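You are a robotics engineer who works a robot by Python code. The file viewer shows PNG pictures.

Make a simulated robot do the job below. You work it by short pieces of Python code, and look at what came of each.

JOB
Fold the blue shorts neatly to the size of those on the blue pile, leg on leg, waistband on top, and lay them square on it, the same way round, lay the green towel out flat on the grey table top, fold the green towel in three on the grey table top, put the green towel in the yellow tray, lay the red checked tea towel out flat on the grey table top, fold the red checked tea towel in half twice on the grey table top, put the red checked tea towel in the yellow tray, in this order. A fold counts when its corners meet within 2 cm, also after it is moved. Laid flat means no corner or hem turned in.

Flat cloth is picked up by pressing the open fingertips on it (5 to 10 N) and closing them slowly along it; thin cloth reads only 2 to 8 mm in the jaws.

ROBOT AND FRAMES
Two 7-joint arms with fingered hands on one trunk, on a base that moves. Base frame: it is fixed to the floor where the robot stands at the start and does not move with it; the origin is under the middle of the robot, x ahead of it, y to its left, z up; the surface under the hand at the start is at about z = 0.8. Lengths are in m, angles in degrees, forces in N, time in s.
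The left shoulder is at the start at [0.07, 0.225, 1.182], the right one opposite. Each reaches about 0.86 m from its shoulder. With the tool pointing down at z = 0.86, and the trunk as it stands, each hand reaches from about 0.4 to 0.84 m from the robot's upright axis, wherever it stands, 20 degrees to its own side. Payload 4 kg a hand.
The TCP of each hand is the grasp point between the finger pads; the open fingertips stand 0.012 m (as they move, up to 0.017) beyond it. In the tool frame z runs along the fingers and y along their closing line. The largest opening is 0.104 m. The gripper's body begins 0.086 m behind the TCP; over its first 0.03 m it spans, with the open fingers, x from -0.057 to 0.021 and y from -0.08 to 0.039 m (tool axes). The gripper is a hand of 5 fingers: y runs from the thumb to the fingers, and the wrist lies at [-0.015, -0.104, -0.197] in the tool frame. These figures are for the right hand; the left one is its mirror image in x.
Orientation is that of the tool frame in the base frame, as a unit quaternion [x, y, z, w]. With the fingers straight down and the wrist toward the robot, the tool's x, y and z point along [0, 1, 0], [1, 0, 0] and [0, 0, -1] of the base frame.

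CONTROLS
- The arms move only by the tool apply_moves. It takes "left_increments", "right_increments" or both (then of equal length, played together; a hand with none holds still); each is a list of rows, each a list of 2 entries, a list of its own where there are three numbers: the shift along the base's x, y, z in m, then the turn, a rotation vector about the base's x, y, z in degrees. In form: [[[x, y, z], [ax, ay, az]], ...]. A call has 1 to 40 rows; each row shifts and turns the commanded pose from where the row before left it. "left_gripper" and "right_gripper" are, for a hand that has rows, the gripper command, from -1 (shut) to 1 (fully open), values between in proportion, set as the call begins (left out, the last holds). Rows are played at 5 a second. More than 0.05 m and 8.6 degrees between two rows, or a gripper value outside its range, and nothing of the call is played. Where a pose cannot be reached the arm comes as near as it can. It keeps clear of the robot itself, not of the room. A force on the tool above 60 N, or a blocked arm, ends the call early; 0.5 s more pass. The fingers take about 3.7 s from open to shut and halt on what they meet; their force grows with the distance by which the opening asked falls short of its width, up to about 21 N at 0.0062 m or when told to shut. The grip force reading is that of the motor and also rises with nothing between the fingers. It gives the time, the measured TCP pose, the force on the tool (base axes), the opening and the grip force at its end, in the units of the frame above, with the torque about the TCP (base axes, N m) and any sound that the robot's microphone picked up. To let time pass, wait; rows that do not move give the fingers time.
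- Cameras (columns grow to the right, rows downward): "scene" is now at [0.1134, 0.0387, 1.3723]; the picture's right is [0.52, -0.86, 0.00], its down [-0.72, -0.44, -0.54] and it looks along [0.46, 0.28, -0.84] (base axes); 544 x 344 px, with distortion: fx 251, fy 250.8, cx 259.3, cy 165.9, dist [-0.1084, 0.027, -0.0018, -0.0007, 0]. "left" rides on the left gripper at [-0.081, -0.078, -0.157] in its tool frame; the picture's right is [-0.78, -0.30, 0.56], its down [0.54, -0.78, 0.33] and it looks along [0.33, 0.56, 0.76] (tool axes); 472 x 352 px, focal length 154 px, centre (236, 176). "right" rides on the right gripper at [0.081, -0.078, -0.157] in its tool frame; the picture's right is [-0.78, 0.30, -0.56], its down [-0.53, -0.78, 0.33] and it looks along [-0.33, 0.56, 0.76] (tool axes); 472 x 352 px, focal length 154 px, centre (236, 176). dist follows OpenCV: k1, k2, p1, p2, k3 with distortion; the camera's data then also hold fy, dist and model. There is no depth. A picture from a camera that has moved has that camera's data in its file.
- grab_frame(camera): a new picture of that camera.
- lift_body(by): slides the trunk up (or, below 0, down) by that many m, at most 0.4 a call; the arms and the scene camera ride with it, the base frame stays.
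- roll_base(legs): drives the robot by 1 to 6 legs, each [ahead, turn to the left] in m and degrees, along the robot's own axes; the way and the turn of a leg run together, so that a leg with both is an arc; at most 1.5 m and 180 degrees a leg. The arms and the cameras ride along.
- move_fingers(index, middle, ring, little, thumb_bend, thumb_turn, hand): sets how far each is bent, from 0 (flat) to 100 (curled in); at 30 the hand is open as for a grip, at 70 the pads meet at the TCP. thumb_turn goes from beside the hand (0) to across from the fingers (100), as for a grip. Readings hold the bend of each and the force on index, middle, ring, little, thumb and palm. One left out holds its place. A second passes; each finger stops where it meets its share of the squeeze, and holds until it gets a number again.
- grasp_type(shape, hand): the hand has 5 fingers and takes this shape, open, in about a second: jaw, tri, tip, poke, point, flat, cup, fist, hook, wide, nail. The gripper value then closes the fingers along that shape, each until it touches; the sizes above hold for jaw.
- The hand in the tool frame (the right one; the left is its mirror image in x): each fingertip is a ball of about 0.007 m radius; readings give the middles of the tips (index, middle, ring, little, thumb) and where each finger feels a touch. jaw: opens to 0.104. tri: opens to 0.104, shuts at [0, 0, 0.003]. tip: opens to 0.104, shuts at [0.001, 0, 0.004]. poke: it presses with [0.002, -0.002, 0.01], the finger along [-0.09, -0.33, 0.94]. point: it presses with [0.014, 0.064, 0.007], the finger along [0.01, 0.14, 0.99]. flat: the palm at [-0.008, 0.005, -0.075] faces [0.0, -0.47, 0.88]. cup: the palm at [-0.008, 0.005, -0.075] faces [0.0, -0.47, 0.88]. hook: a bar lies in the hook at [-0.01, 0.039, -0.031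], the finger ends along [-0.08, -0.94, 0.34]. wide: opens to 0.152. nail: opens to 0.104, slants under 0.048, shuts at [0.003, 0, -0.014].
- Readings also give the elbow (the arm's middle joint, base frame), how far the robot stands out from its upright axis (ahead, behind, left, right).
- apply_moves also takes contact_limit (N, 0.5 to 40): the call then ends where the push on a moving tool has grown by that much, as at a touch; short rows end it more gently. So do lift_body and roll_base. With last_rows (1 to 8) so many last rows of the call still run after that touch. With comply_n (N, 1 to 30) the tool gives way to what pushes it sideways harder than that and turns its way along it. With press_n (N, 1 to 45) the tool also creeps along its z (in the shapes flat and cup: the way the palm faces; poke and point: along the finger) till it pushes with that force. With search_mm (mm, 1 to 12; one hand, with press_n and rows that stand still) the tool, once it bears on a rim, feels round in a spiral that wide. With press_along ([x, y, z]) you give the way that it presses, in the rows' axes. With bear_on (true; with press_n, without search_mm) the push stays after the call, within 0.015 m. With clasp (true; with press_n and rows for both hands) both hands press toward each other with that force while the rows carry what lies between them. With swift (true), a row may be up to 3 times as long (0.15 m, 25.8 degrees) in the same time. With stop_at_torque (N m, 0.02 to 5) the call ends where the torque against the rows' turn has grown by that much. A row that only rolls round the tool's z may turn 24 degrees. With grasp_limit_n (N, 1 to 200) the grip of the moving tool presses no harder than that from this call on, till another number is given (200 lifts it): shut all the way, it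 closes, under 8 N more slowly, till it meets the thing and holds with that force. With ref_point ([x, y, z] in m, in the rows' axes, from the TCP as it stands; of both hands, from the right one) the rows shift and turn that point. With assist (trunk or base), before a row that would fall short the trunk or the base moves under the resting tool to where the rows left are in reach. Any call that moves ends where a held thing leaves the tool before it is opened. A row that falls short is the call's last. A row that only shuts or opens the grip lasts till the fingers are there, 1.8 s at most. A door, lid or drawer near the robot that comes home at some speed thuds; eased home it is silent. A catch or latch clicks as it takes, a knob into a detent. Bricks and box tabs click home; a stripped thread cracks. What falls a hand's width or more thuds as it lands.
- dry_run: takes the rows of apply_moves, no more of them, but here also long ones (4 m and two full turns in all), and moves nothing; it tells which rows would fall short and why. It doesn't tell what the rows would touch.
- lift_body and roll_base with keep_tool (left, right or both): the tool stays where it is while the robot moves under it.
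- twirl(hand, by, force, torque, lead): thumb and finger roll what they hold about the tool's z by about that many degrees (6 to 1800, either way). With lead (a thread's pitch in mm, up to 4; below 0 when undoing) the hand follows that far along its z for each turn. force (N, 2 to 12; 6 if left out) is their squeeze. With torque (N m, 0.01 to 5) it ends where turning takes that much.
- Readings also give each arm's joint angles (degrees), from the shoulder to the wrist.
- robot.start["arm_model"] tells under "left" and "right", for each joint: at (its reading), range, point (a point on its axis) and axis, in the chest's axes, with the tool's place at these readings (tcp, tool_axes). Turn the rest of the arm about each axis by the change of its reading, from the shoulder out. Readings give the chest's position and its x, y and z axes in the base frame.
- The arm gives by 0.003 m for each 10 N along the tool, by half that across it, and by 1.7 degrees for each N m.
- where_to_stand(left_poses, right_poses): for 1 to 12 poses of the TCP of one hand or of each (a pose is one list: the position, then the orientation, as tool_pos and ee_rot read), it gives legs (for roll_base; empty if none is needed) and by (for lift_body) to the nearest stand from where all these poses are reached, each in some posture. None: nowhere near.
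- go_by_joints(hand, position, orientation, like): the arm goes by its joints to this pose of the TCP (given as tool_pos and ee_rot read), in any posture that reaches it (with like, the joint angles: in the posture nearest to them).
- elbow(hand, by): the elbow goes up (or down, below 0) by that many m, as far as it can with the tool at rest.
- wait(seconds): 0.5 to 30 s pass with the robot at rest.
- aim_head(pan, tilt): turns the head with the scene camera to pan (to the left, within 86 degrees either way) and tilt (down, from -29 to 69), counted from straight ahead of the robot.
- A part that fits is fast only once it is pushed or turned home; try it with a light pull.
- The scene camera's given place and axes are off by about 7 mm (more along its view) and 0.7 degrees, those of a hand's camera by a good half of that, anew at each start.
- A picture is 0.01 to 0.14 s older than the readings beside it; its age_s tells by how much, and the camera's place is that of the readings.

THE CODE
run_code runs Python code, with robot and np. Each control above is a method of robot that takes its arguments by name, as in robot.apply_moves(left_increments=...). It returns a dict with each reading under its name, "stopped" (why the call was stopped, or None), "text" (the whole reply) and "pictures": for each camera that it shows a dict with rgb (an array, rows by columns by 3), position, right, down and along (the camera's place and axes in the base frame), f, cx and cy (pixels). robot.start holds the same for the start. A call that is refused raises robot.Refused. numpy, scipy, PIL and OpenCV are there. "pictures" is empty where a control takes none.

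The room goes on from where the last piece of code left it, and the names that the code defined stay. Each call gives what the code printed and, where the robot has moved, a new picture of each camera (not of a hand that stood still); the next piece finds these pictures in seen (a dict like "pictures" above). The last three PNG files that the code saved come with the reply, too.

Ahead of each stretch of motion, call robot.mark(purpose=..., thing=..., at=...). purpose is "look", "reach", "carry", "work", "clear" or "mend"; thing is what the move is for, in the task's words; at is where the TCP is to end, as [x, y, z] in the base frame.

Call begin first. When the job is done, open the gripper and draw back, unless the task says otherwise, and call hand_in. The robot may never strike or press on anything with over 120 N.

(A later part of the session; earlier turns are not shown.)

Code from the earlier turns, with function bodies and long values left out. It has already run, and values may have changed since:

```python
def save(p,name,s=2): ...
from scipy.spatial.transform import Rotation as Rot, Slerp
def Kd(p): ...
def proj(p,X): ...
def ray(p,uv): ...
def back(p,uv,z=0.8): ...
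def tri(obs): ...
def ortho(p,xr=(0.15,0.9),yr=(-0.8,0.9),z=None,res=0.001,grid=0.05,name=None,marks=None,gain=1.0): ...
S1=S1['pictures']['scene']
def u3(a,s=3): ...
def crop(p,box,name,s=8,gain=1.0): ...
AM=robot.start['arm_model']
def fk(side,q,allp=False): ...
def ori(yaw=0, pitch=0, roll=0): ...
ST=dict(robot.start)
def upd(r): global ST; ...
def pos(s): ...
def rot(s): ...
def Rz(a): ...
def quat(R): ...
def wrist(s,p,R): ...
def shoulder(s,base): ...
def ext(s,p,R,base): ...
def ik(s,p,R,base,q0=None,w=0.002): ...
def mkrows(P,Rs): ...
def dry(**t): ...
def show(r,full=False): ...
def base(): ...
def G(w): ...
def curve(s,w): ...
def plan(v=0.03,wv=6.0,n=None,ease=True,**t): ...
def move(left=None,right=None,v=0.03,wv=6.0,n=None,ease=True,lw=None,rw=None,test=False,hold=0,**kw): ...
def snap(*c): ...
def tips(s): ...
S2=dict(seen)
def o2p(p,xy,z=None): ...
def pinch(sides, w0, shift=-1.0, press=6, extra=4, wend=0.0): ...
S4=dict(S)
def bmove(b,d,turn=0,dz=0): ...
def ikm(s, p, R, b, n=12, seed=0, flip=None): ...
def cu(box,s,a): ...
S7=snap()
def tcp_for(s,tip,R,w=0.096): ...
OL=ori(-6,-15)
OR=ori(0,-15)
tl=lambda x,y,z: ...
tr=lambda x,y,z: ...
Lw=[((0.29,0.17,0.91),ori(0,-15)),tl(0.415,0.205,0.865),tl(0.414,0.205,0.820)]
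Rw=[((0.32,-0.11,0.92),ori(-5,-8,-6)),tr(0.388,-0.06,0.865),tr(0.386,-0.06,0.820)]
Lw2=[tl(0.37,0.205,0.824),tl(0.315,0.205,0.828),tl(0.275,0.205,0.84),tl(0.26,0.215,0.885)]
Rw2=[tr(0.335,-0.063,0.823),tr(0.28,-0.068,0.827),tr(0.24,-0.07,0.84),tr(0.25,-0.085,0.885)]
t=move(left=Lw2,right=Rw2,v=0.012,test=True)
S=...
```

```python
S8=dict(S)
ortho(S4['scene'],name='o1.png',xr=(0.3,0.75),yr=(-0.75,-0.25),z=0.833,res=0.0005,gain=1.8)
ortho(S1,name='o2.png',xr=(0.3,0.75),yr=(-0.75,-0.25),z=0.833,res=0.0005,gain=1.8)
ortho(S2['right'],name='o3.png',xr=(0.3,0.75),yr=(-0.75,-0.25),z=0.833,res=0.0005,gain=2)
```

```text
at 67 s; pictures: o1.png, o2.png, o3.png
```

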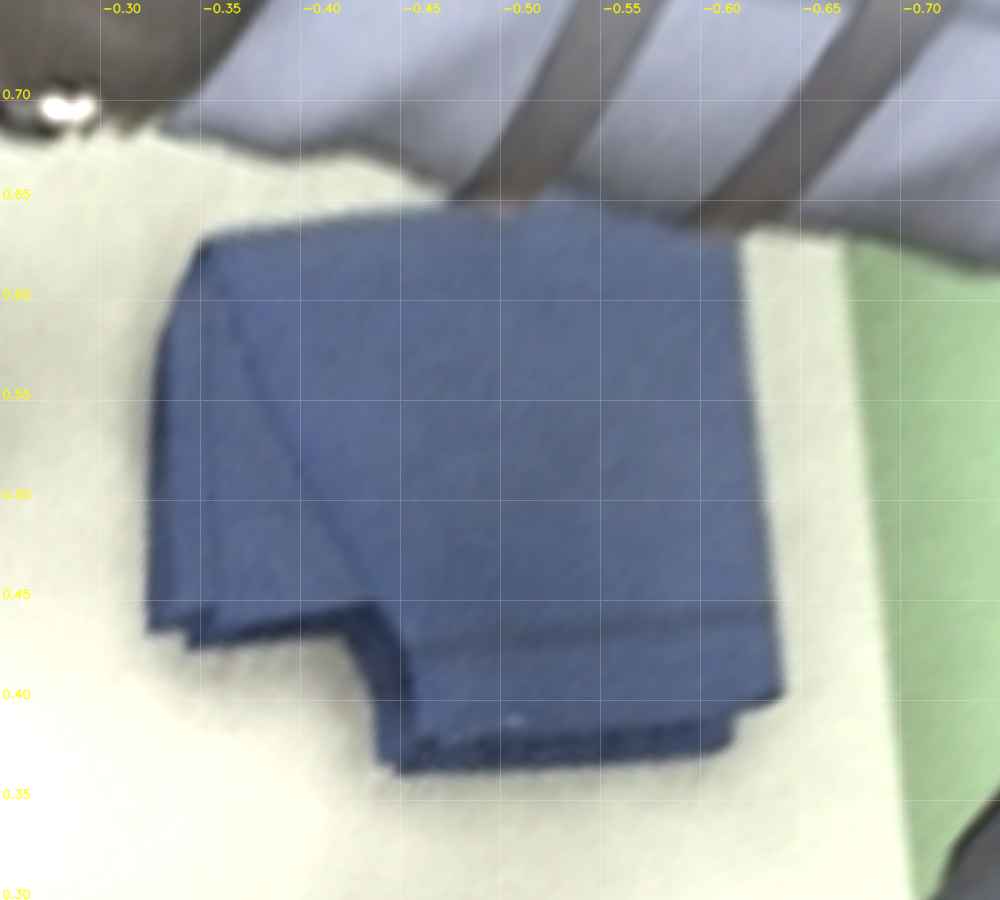

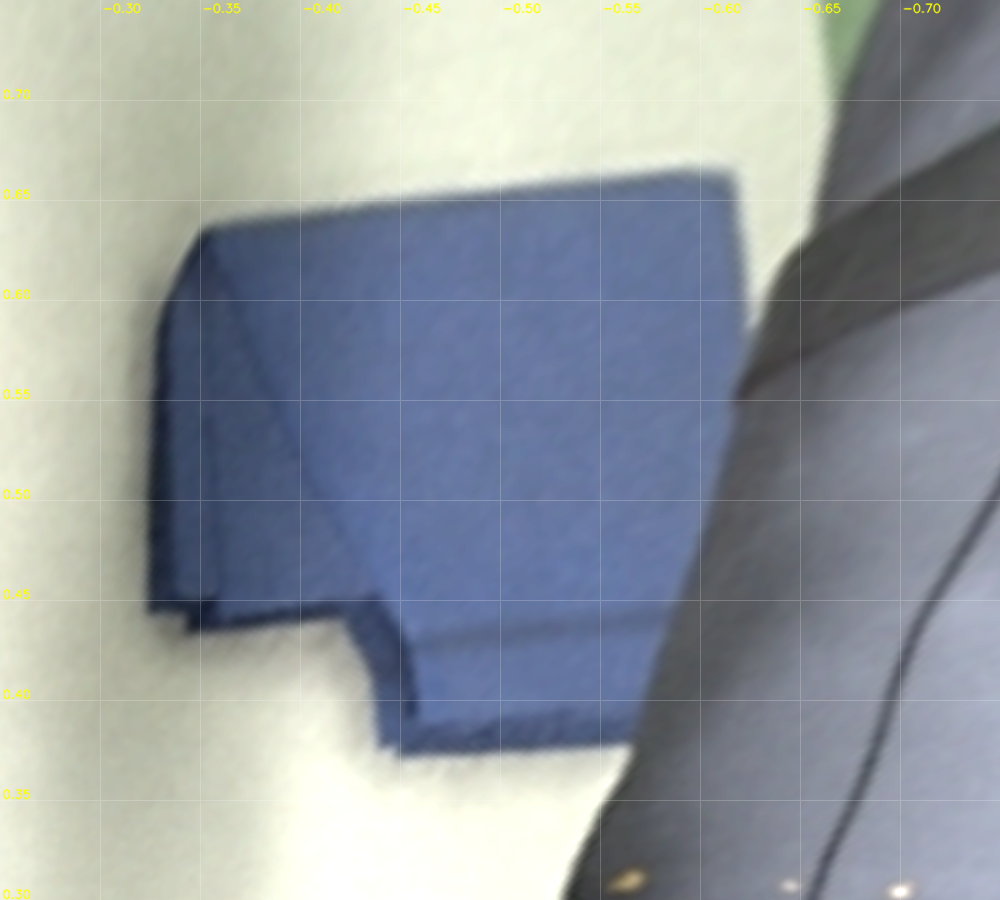

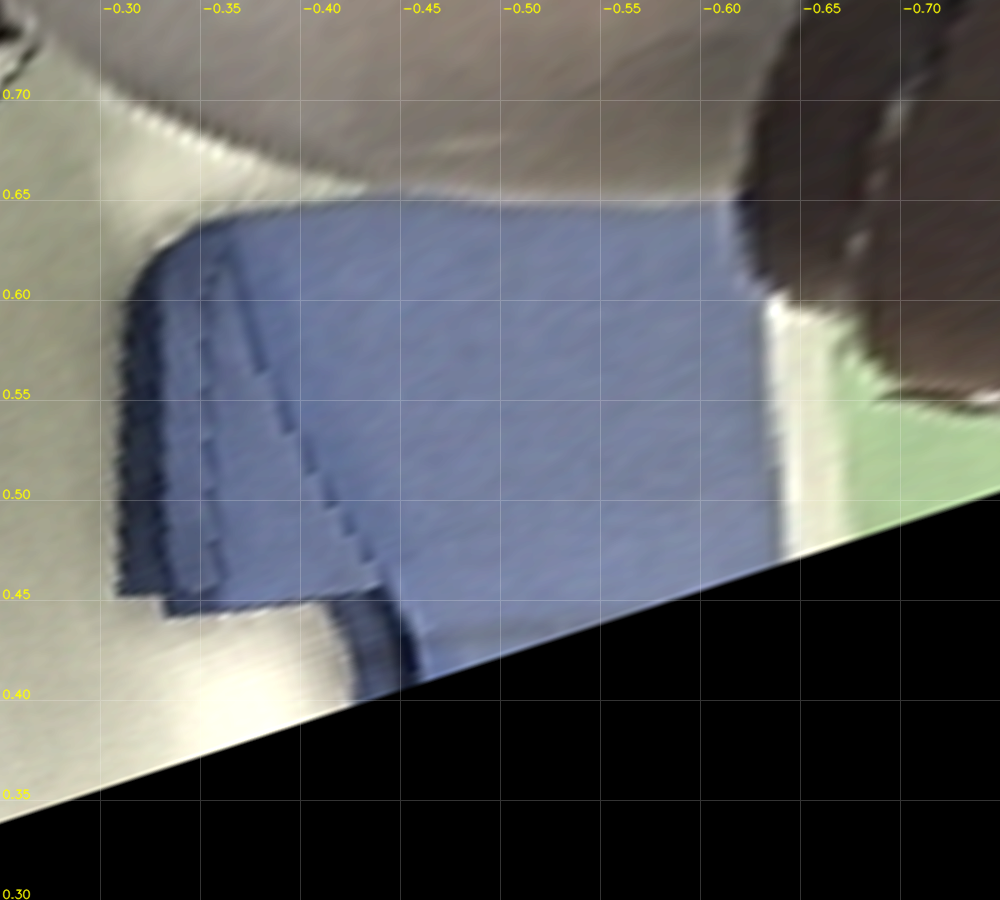

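```python
print('wall/floor',back(S4['scene'],[u3((1046,515)),u3((1075,555)),u3((1120,618))],0.0))
print('leg foot',back(S4['scene'],[u3((1040,655))],0.0))
print('wall/floor r',back(S8['right'],[(240,345),(255,280),(262,250)],0.0))
print('table corners',back(S1,[u3((838,84))],0.80),back(S4['scene'],[u3((1090,178)),u3((1283,352)),u3((1283,397)),u3((0,905))],0.80))
print('left end',back(S2['left'],[(151,305),(400,262)],0.8))
save(S2['left'],'c1.png',3)
save(S8['right'],'c2.png',3)
```

```text
wall/floor [[ 0.5847 -0.865   0.    ]
 [ 0.4766 -0.8756  0.    ]
 [ 0.3184 -0.8908  0.    ]]
leg foot [[ 0.3028 -0.6965  0.    ]]
wall/floor r [[-0.4417 -1.0059  0.    ]
 [-0.0389 -0.9335  0.    ]
 [ 0.1773 -0.8954  0.    ]]
table corners [[ 1.0241 -0.6642  0.8   ]] [[ 0.6632 -0.7112  0.8   ]
 [ 0.3227 -0.7517  0.8   ]
 [ 0.269  -0.7067  0.8   ]
 [ 0.1548  0.4825  0.8   ]]
left end [[0.0906 1.1298 0.8   ]
 [0.1621 0.2972 0.8   ]]
at 67 s; pictures: c1.png, c2.png
```

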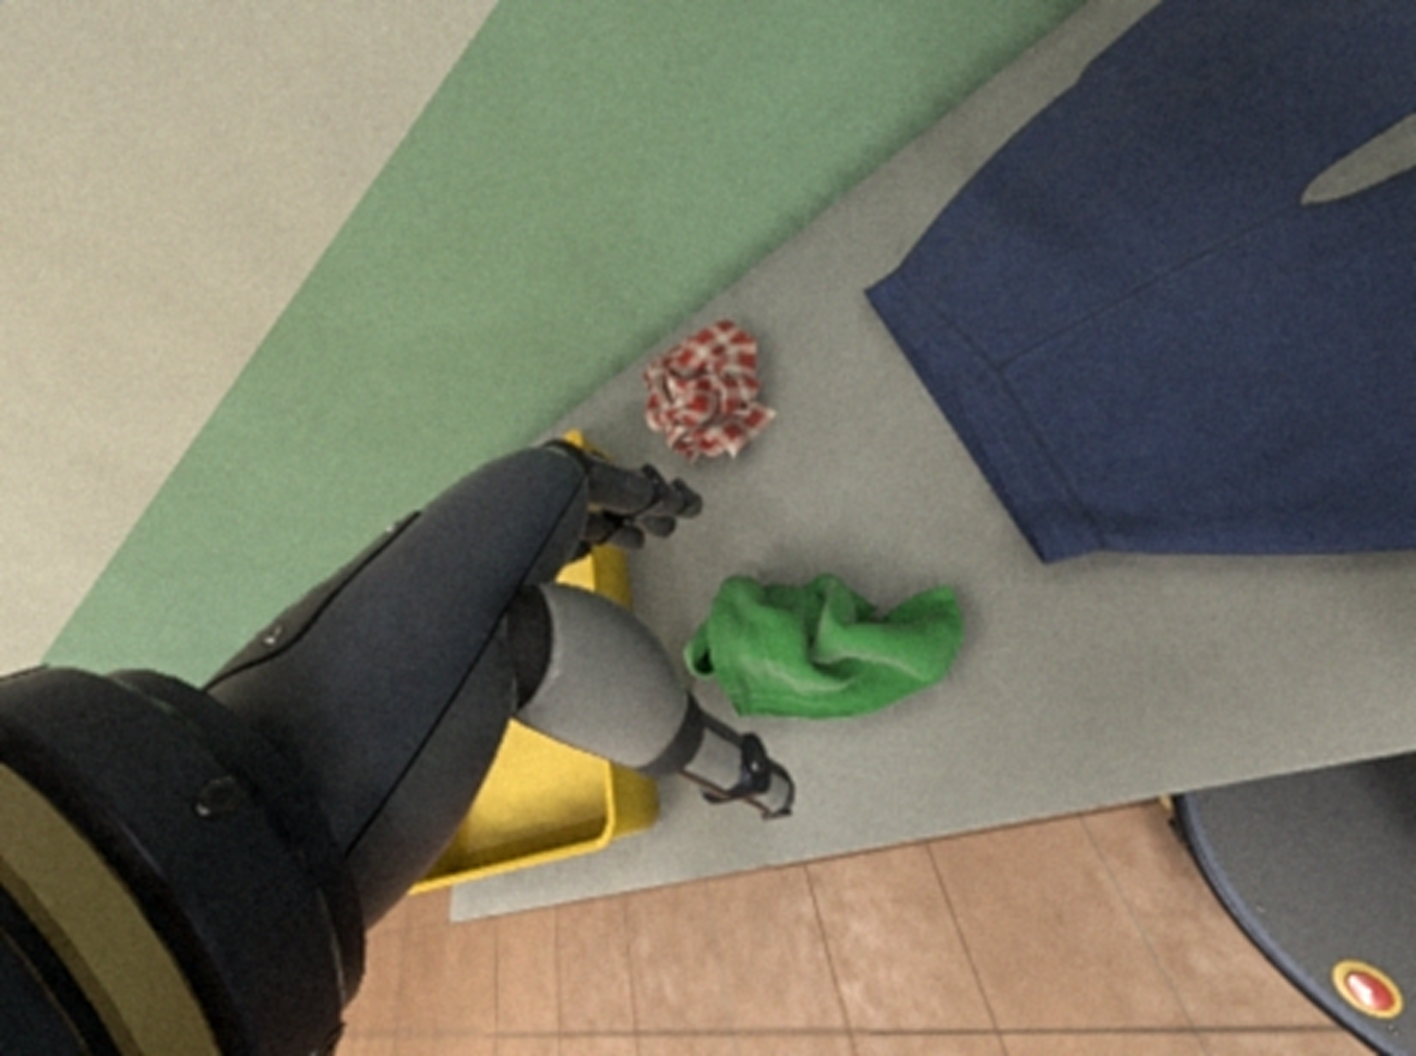

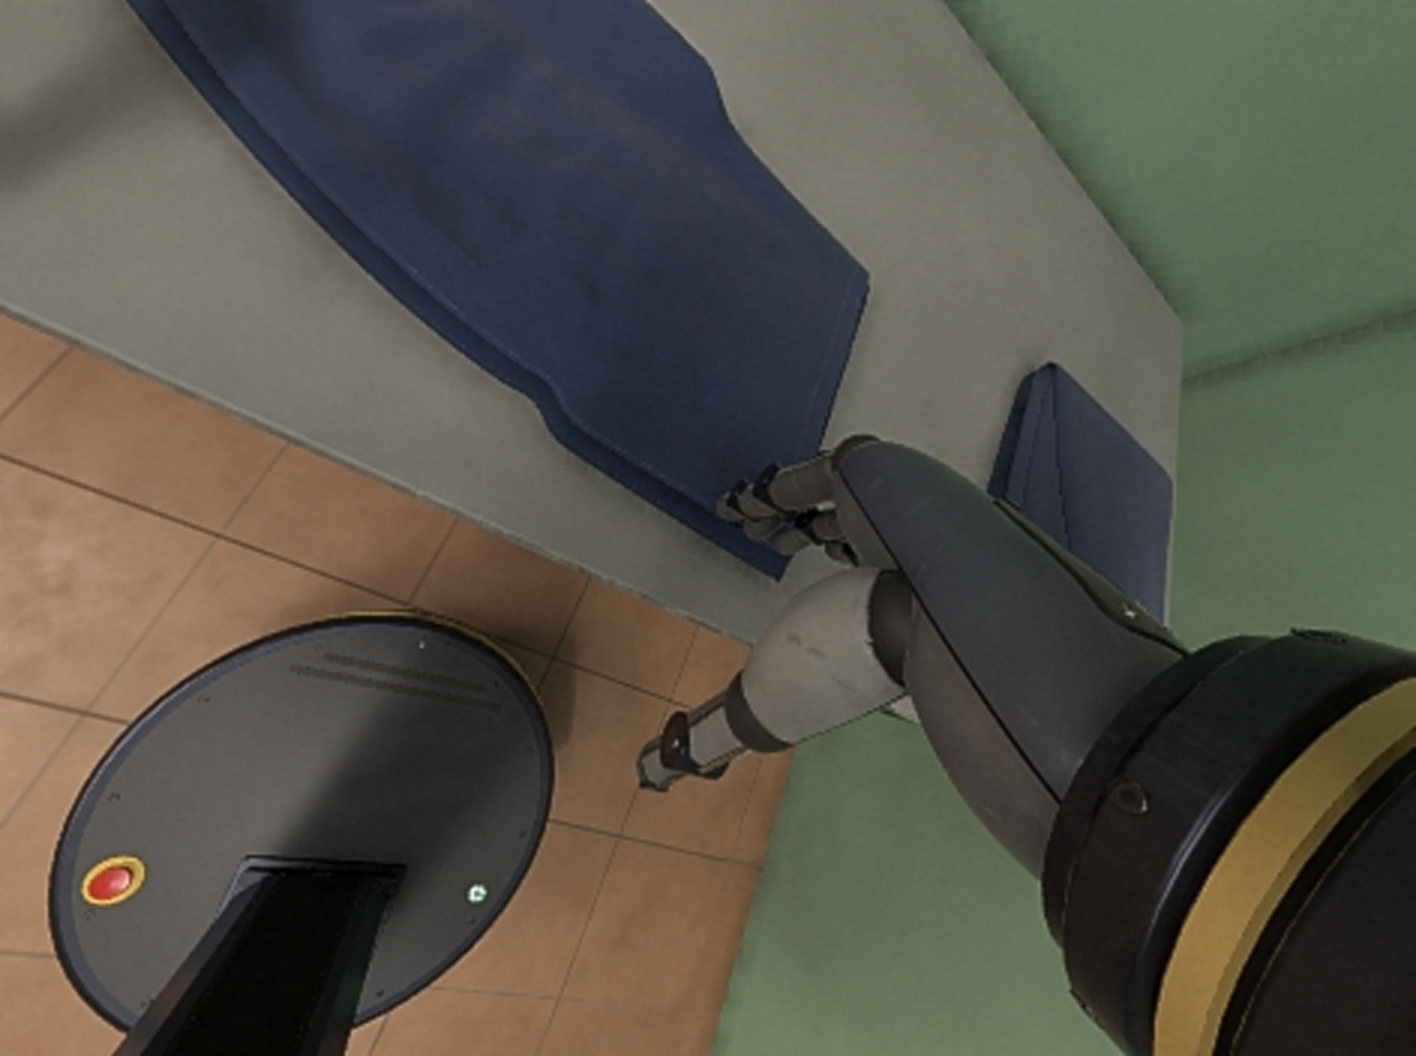

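```python
def dls(s,p,R,b,q,it=60):
    x,y,h,z=b; Rb=Rz(h); pl=Rb.T@(np.array(p)-[x,y,z]); Rl=Rb.T@R
    rg=np.array(AM[s]['range']); mid=rg.mean(1); hw=(rg[:,1]-rg[:,0])/2; q=np.array(q,float)
    for i in range(it):
        T,Rt,P,A=fk(s,q,True)
        J=np.vstack([np.cross(A,T-P).T,0.2*A.T])
        e=np.r_[pl-T,0.2*Rot.from_matrix(Rl@Rt.T).as_rotvec()]
        if i>=6 and np.linalg.norm(e)<3e-4: break
        u=(q-mid)/hw; Wt=1/(1+20*np.maximum(0,np.abs(u)-0.85)/0.15)
        Jp=(Wt[:,None]*J.T)@np.linalg.inv((J*Wt)@J.T+2e-5*np.eye(6))
        g=-0.06*u**7*(i<6)
        dq=Jp@e+(np.eye(7)-Jp@J)@g
        m=np.abs(dq).max(); dq*=min(1,0.15/max(m,1e-9))
        q=np.clip(q+np.degrees(dq),rg[:,0]+1,rg[:,1]-1)
    return q,np.linalg.norm(e)
def track(s,W,b,q0=None,steps=4,verbose=True):
    q=np.array(ST[s+'_joint angles'] if q0 is None else q0,float); out=[]
    for w in W:
        p,R=w[0],w[1]; bb=w[2] if len(w)>2 else b
        T,Rt=fk(s,q); p0=Rz(bb[2])@T+[bb[0],bb[1],bb[3]]; R0_=Rz(bb[2])@Rt
        sl=Slerp([0,1],Rot.from_matrix(np.array([R0_,R]))); em=0
        for t in np.linspace(0,1,steps+1)[1:]:
            q,e=dls(s,p0+(np.array(p)-p0)*t,sl(t).as_matrix(),bb,q); em=max(em,e)
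        el=Rz(bb[2])@fk(s,q,True)[2][3]+[bb[0],bb[1],bb[3]]
        if verbose: print('  ',s,np.round(p,2),q.round().astype(int),'err %.3f/%.3f'%(e,em),'ext %.2f'%ext(s,p,R,bb),'elbow',el.round(2))
    return q
bF=(0.0,0.03,10,1.182); bC=(-0.05,-0.3,45,1.182); bP=(-0.05,-0.3,-15,1.182)
RW=[((0.5,0.2,0.95),ori(70),bF),((0.495,0.32,0.82),ori(96),bF),((0.52,0.07,1.02),ori(96,15),bF),((0.545,-0.15,0.86),ori(96,35),bF),
    ((0.53,0.05,0.95),ori(96),bC),((0.53,0.06,0.82),ori(96),bC),((0.53,0.03,1.1),ori(80,20),bC),((0.42,-0.62,1.1),ori(6,20),bP),((0.638,-0.595,0.86),ori(6,0),bP)]
LW=[((0.36,0.3,0.95),ori(-60),bF),((0.355,0.30,0.82),ori(-84),bF),((0.38,0.06,1.02),ori(-84,-10),bF),((0.40,-0.165,0.86),ori(-84,-25),bF),
    ((0.33,0.0,1.0),ori(0),bC),((0.30,0.04,0.82),ori(90),bC),((0.33,0.08,1.1),ori(74,20),bC),((0.40,-0.41,1.1),ori(0,20),bP),((0.615,-0.385,0.86),ori(0,0),bP)]
print('right, as it is'); q=track('right',RW,None)
print('right, other wrist'); q=track('right',RW,None,q0=[40,40,-40,110,30,-70,50])
q=track('left',LW,None)
```

```text
right, as it is
   right [0.5  0.2  0.95] [ 100   17 -109   95  -96   39 -156] err 0.000/0.000 ext 0.46 elbow [ 0.43 -0.2   1.23]
   right [0.5  0.32 0.82] [  69   -9  -85   48  -90   50 -171] err 0.161/0.161 ext 0.60 elbow [ 0.39 -0.06  1.07]
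   right [0.52 0.07 1.02] [  56   28  -37   95  -90   82 -171] err 0.157/0.157 ext 0.45 elbow [ 0.38 -0.28  1.03]
   right [ 0.55 -0.15  0.86] [  36   26    5   55  -90  105 -171] err 0.349/0.349 ext 0.55 elbow [ 0.32 -0.29  0.95]
   right [0.53 0.05 0.95] [  78   37  -75   73  -90   59 -171] err 0.101/0.101 ext 0.54 elbow [ 0.48 -0.35  1.13]
   right [0.53 0.06 0.82] [  68   32  -79   62  -90   46 -171] err 0.132/0.132 ext 0.57 elbow [ 0.46 -0.33  1.08]
   right [0.53 0.03 1.1 ] [ 105   54  -99   97  -92   36 -167] err 0.000/0.000 ext 0.46 elbow [ 0.48 -0.44  1.23]
   right [ 0.42 -0.62  1.1 ] [ 108   66  -97  126 -121   52 -127] err 0.000/0.000 ext 0.33 elbow [ 0.02 -0.86  1.23]
   right [ 0.64 -0.6   0.86] [  85   17 -109   51  -93   36 -160] err 0.000/0.000 ext 0.60 elbow [ 0.25 -0.69  1.15]
right, other wrist
   right [0.5  0.2  0.95] [ 62  13 -61  95  57 -76   9] err 0.000/0.000 ext 0.46 elbow [ 0.41 -0.19  1.04]
   right [0.5  0.32 0.82] [ 60 -10 -68  50  72 -59 -37] err 0.000/0.000 ext 0.60 elbow [ 0.37 -0.06  1.03]
   right [0.52 0.07 1.02] [ 60  34 -46  97  97 -74 -35] err 0.000/0.000 ext 0.45 elbow [ 0.38 -0.31  1.05]
   right [ 0.55 -0.15  0.86] [ 29  48 -26  70 125 -84 -91] err 0.000/0.000 ext 0.55 elbow [ 0.27 -0.39  0.99]
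   right [0.53 0.05 0.95] [ 65  33 -53  74  76 -71 -21] err 0.000/0.000 ext 0.54 elbow [ 0.46 -0.34  1.07]
   right [0.53 0.06 0.82] [ 56  28 -55  63  74 -58 -30] err 0.000/0.000 ext 0.57 elbow [ 0.44 -0.33  1.02]
   right [0.53 0.03 1.1 ] [ 66  44 -43  97  69 -64   6] err 0.000/0.000 ext 0.46 elbow [ 0.48 -0.4   1.1 ]
   right [ 0.42 -0.62  1.1 ] [ 61  57 -41 126  55 -73  38] err 0.000/0.000 ext 0.33 elbow [ 0.06 -0.84  1.1 ]
   right [ 0.64 -0.6   0.86] [ 66  15 -59  51  51 -55   9] err 0.000/0.000 ext 0.60 elbow [ 0.23 -0.68  1.06]
   left [0.36 0.3  0.95] [ 41  69 -41 127  91 -66 -22] err 0.000/0.000 ext 0.32 elbow [0.07 0.58 1.09]
   left [0.36 0.3  0.82] [ 33  60 -50 111  93 -66 -59] err 0.000/0.000 ext 0.39 elbow [0.09 0.56 1.04]
   left [0.38 0.06 1.02] [ 71  17 -61 113  84 -91  -4] err 0.000/0.000 ext 0.39 elbow [0.32 0.4  1.09]
   left [ 0.4  -0.16  0.86] [ 72 -22 -90  61  73 -77  -7] err 0.052/0.052 ext 0.57 elbow [0.33 0.17 1.09]
   left [0.33 0.   1.  ] [ 79  22 -75 110  60 -75  42] err 0.000/0.000 ext 0.40 elbow [-0.01  0.2   1.13]
   left [0.3  0.04 0.82] [  77    4 -105   92   51 -102  137] err 0.000/0.000 ext 0.48 elbow [0.06 0.14 1.1 ]
   left [0.33 0.08 1.1 ] [ 123    3 -111  102   71  -98  122] err 0.000/0.000 ext 0.44 elbow [0.04 0.11 1.36]
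   left [ 0.4  -0.41  1.1 ] [ 129    9 -108  123   70  -93  126] err 0.000/0.000 ext 0.34 elbow [ 0.34 -0.13  1.38]
   left [ 0.62 -0.38  0.86] [  94   16 -119   77   59  -59   93] err 0.000/0.000 ext 0.53 elbow [ 0.41 -0.11  1.19]
at 67 s; pictures: none, as the robot has not moved
```

```python
def jpath(s,q0,q1,b):
    for t in np.linspace(0,1,9):
        q=np.array(q0)*(1-t)+np.array(q1)*t; T,Rt,P,A=fk(s,q,True); f=lambda v:Rz(b[2])@v+[b[0],b[1],b[3]]
        cam=T+Rt@np.array([0.081 if s=='right' else -0.081,-0.078,-0.157])
        print('  tcp',f(T).round(2),'cam',f(cam).round(2),'wrist',f(P[5]).round(2),'elbow',f(P[3]).round(2))
b=base()
qa=track('right',[((0.30,-0.15,1.0),ori(0,0))],b)
qb=track('right',[((0.40,-0.10,1.02),ori(55,10))],b,q0=[40,40,-40,110,30,-70,50])
jpath('right',qa,qb,b)
print()
jpath('right',ST['right_joint angles'],qb,b)
```

```text
right [ 0.3  -0.15  1.  ] [ 110   59 -108  141 -121   85  -83] err 0.000/0.001 ext 0.25 elbow [ 0.19 -0.47  1.24]
   right [ 0.4  -0.1   1.02] [ 52  53 -39 115  72 -69   6] err 0.000/0.000 ext 0.38 elbow [ 0.18 -0.46  1.07]
  tcp [ 0.3  -0.15  1.  ] cam [ 0.22 -0.07  1.16] wrist [ 0.2  -0.16  1.2 ] elbow [ 0.19 -0.47  1.24]
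  tcp [ 0.22 -0.06  1.  ] cam [ 0.24 -0.05  1.2 ] wrist [ 0.21 -0.16  1.2 ] elbow [ 0.2  -0.47  1.22]
  tcp [0.18 0.02 1.08] cam [ 0.28 -0.06  1.22] wrist [ 0.23 -0.15  1.21] elbow [ 0.2  -0.46  1.2 ]
  tcp [0.2  0.06 1.19] cam [ 0.32 -0.08  1.22] wrist [ 0.24 -0.15  1.21] elbow [ 0.2  -0.46  1.18]
  tcp [0.29 0.06 1.26] cam [ 0.35 -0.11  1.18] wrist [ 0.26 -0.16  1.21] elbow [ 0.21 -0.46  1.16]
  tcp [0.4  0.02 1.27] cam [ 0.34 -0.12  1.14] wrist [ 0.28 -0.17  1.21] elbow [ 0.2  -0.46  1.13]
  tcp [ 0.47 -0.04  1.2 ] cam [ 0.32 -0.12  1.12] wrist [ 0.3  -0.18  1.21] elbow [ 0.2  -0.46  1.11]
  tcp [ 0.47 -0.08  1.1 ] cam [ 0.29 -0.13  1.13] wrist [ 0.32 -0.2   1.2 ] elbow [ 0.19 -0.46  1.09]
  tcp [ 0.4  -0.1   1.02] cam [ 0.27 -0.14  1.16] wrist [ 0.33 -0.22  1.2 ] elbow [ 0.18 -0.46  1.07]

  tcp [ 0.2  -0.08  0.9 ] cam [ 0.16 -0.    1.08] wrist [ 0.15 -0.1   1.12] elbow [ 0.26 -0.38  1.2 ]
  tcp [ 0.11 -0.01  0.93] cam [0.19 0.01 1.1 ] wrist [ 0.17 -0.09  1.13] elbow [ 0.26 -0.38  1.18]
  tcp [0.08 0.06 1.02] cam [0.23 0.01 1.12] wrist [ 0.19 -0.09  1.14] elbow [ 0.25 -0.39  1.16]
  tcp [0.12 0.11 1.13] cam [ 0.27 -0.01  1.12] wrist [ 0.21 -0.09  1.16] elbow [ 0.24 -0.4   1.14]
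  tcp [0.24 0.11 1.21] cam [ 0.3  -0.04  1.11] wrist [ 0.24 -0.11  1.17] elbow [ 0.23 -0.41  1.12]
  tcp [0.36 0.07 1.22] cam [ 0.3  -0.07  1.1 ] wrist [ 0.27 -0.13  1.18] elbow [ 0.22 -0.42  1.1 ]
  tcp [0.45 0.01 1.16] cam [ 0.29 -0.09  1.1 ] wrist [ 0.29 -0.15  1.18] elbow [ 0.21 -0.43  1.09]
  tcp [ 0.46 -0.05  1.08] cam [ 0.28 -0.11  1.12] wrist [ 0.31 -0.18  1.19] elbow [ 0.19 -0.45  1.08]
  tcp [ 0.4  -0.1   1.02] cam [ 0.27 -0.14  1.16] wrist [ 0.33 -0.22  1.2 ] elbow [ 0.18 -0.46  1.07]
at 67 s; pictures: none, as the robot has not moved
```

```python
robot.mark(purpose='reach',thing='blue shorts',at=[0.495,0.32,0.83])
Lw=[((0.225,0.30,0.97),ori(-70,0))]; Rw=[((0.28,-0.15,0.99),ori(5,0))]
t=move(left=Lw,right=Rw,wv=7.5,test=True)
if 'every row' in t:
    r=move(left=Lw,right=Rw,wv=7.5,lw=0.034,rw=0.034)
    try:
        r=show(robot.go_by_joints(hand='right',position=[0.36,-0.06,1.0],orientation=quat(ori(65,5)),like=[55,42,-45,115,75,-72,2]))
        r=show(robot.roll_base(legs=[[0.17,6]]))
    except robot.Refused as e: print('refused',e)
```

```text
11 rows: right hand would fall short: row 5, 7 (row 5: joint 4 at its end (1 is at the shoulder); short by 0.015 m and 2.0 degrees; the last pose is in reach with the trunk moved by -0.05 m; with assist the robot looks for a place from which the rows are in reach)
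at 68 s; pictures: scene
```

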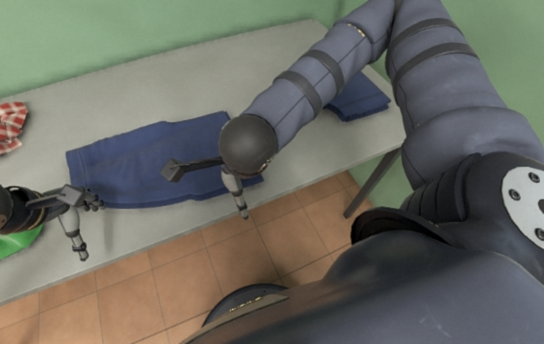

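```python
Lw=[((0.225,0.30,0.97),ori(-70,0))]; Rw=[((0.33,-0.13,0.99),ori(15,0))]
t=move(left=Lw,right=Rw,wv=7.5,test=True)
if 'every row' in t:
    r=move(left=Lw,right=Rw,wv=7.5,lw=0.034,rw=0.034)
    try:
        r=show(robot.go_by_joints(hand='right',position=[0.36,-0.06,1.0],orientation=quat(ori(65,5)),like=[55,42,-45,115,75,-72,2]))
        r=show(robot.roll_base(legs=[[0.17,6]]))
    except robot.Refused as e: print('refused',e)
```

```text
11 rows: every row is in reach
t=73.2 stop=None base=[-0.1574, -0.0359, 11.9] chest z=1.181
 left p=[0.2252 0.2996 0.9703] F=[0.9, -0.2, 0.9] w=0.0348 g=0.1 ff=[0.1, 0.1, 0.1, 0.1, 0.0, 0.0] q=[ 45  64 -36 111 103 -80 -44] el=[-0.078, 0.509, 1.084]
 right p=[ 0.3308 -0.1309  0.99  ] F=[0.3, 0.9, -1.0] w=0.0348 g=0.0 ff=[0.1, 0.0, 0.1, 0.0, 0.0, 0.0] q=[ 109   59 -110  135 -122   71 -100] el=[0.186, -0.475, 1.235]
 left joints allow a turn about the tool's z of: [150.0, -180.0] | right joints allow a turn about the tool's z of: [300.0, -40.0]
t=78.2 stop=None base=[-0.1574, -0.0358, 11.9] chest z=1.181
 left p=[0.225 0.3   0.97 ] F=[1.1, 0.3, 0.7] w=0.0348 g=0.0 ff=[0.0, 0.1, 0.1, 0.0, 0.1, 0.0] q=[ 45  64 -36 111 103 -79 -44] el=[-0.078, 0.509, 1.084]
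 right p=[ 0.3597 -0.0602  1.    ] F=[1.2, -0.2, -0.4] w=0.0348 g=0.0 ff=[0.0, 0.0, 0.0, 0.0, 0.1, 0.1] q=[ 54  47 -44 117  74 -74   3] el=[0.2, -0.43, 1.056]
t=80.3 stop=None base=[0.0073, 0.0057, 17.9] chest z=1.181
 left p=[0.3505 0.3814 0.9704] F=[0.1, 0.4, 0.4] w=0.0348 g=0.0 ff=[0.1, 0.1, 0.1, 0.0, 0.0, 0.0] q=[ 45  64 -36 111 103 -80 -44] el=[0.028, 0.557, 1.084]
 right p=[0.5227 0.0379 1.0002] F=[0.8, 0.5, -0.8] w=0.0348 g=0.1 ff=[0.0, 0.0, 0.0, 0.0, 0.0, 0.0] q=[ 54  47 -44 117  74 -74   3] el=[0.403, -0.347, 1.056]
at 80 s; pictures: scene, right, left
```

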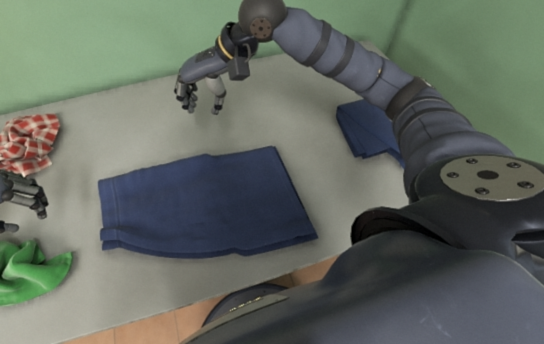

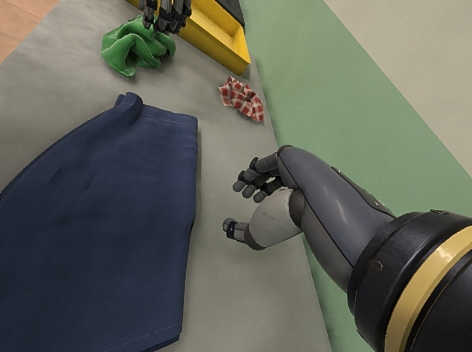

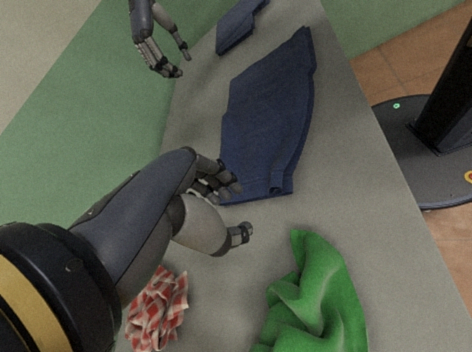

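```python
S9=snap()
ortho(S9['scene'],name='o3.png',xr=(0.2,0.65),yr=(-0.25,0.45),z=0.815,res=0.0005,gain=1.6)
crop(S9['left'],(200,140,330,230),'c1.png',10,2.2); crop(S9['right'],(80,75,210,165),'c2.png',10,2)
```

```text
at 80 s; pictures: o3.png, c1.png, c2.png
```

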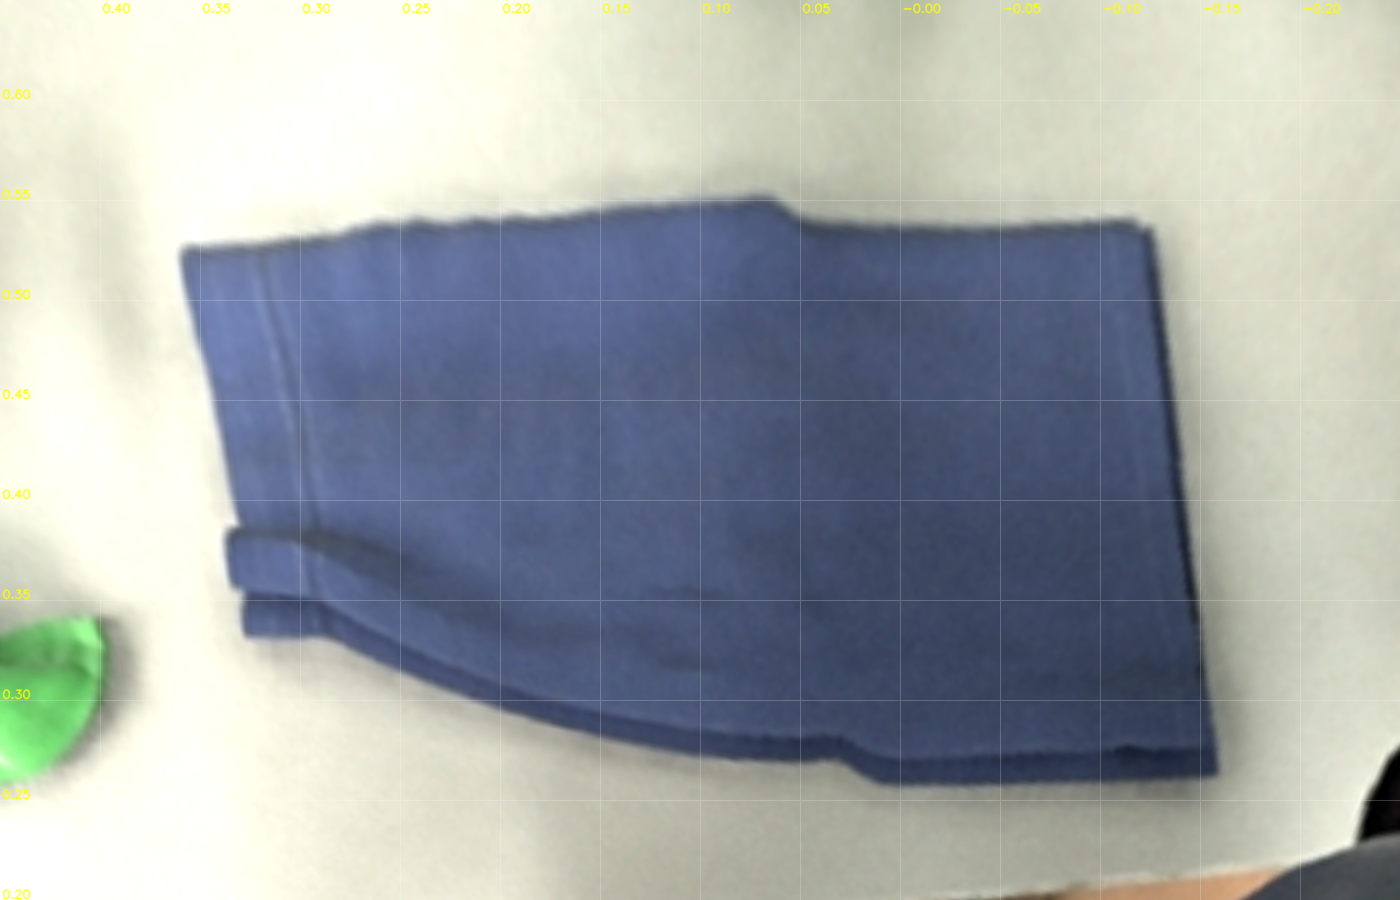

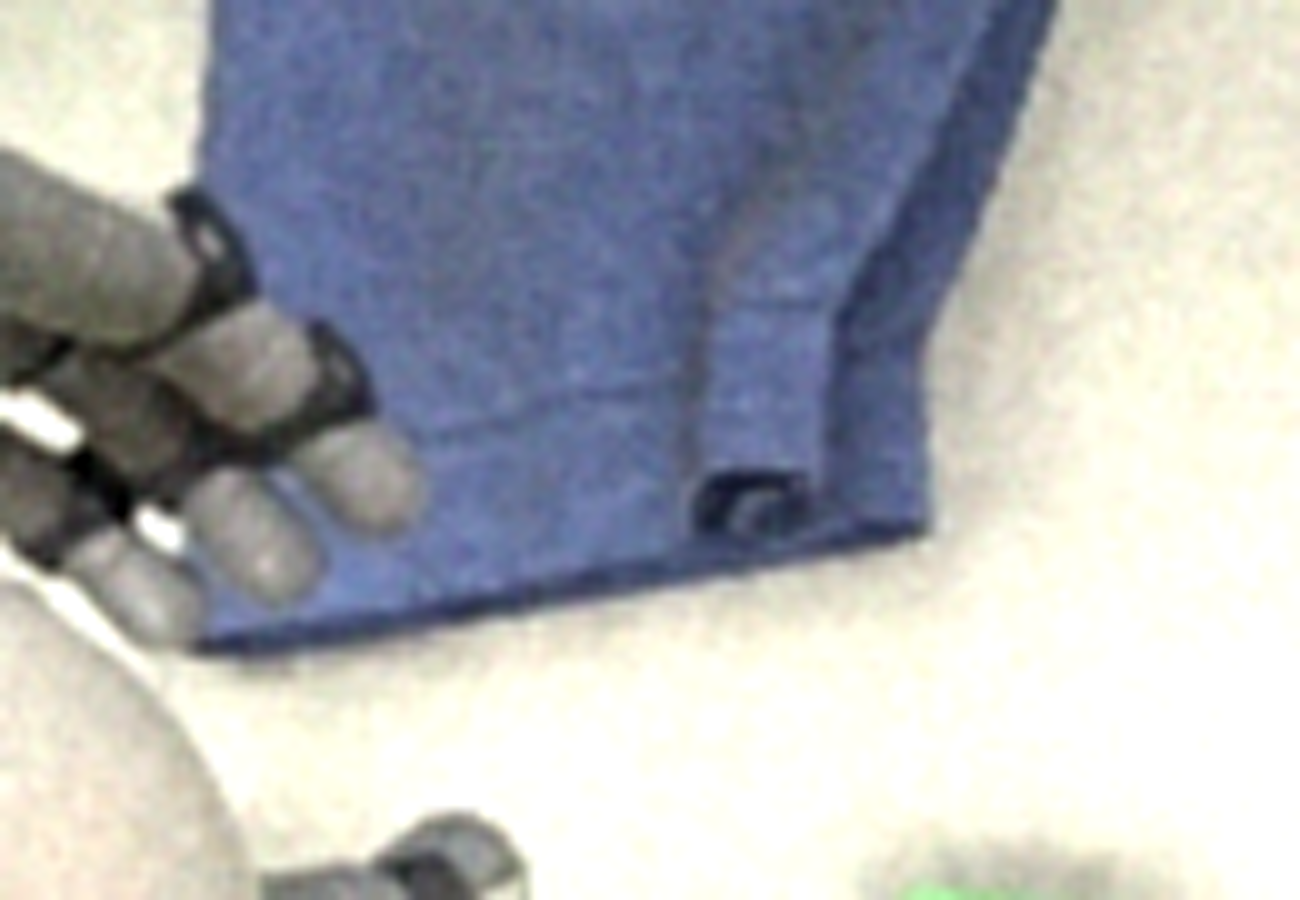

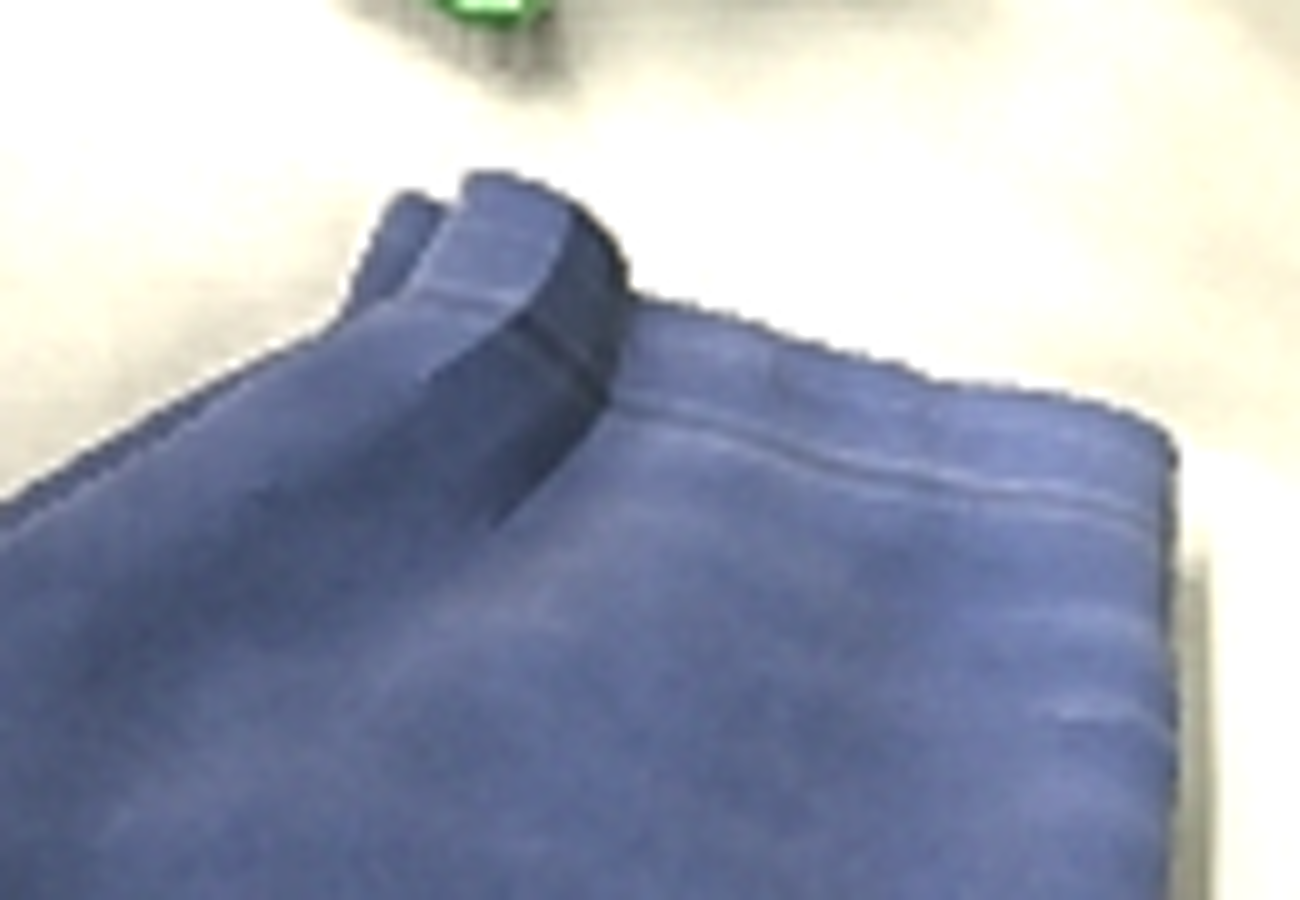

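```python
Lw=[((0.385,0.335,0.92),ori(-75,0)),((0.398,0.315,0.875),ori(-84,0))]
Rw=[((0.50,0.24,0.95),ori(88,0)),((0.495,0.322,0.885),ori(96,0))]
t=move(left=Lw+[((0.398,0.315,0.82),None),((0.346,0.309,0.815),None)],right=Rw+[((0.495,0.322,0.82),None),((0.495,0.322,0.815),None)],test=True)
if 'every row' in t:
    r=move(left=Lw,right=Rw)
    S=snap()
    ortho(S['left'],name='o1.png',xr=(0.27,0.6),yr=(0.15,0.45),z=0.812,res=0.0004,gain=2)
    ortho(S['right'],name='o2.png',xr=(0.27,0.6),yr=(0.15,0.45),z=0.812,res=0.0004,gain=2)
    crop(S['left'],(200,130,380,280),'c1.png',6,2.2)
```

```text
17 rows: every row is in reach
t=83.4 stop=None base=[0.0073, 0.0057, 17.9] chest z=1.181
 left p=[0.3986 0.3153 0.8746] F=[0.3, 0.5, 1.3] w=0.0348 g=0.0 ff=[0.0, 0.1, 0.0, 0.1, 0.1, 0.0] q=[ 46  45 -47  98  94 -84 -62] el=[0.11, 0.512, 1.022]
 right p=[0.4956 0.3228 0.8841] F=[0.3, 0.1, 0.4] w=0.0348 g=0.0 ff=[0.1, 0.1, 0.1, 0.1, 0.0, 0.0] q=[ 63  -2 -62  64  68 -66 -25] el=[0.417, -0.069, 1.038]
 left joints allow a turn about the tool's z of: [70.0, -130.0] | right joints allow a turn about the tool's z of: [100.0, -40.0]
at 83 s; pictures: scene, right, left, o1.png, o2.png, c1.png
```

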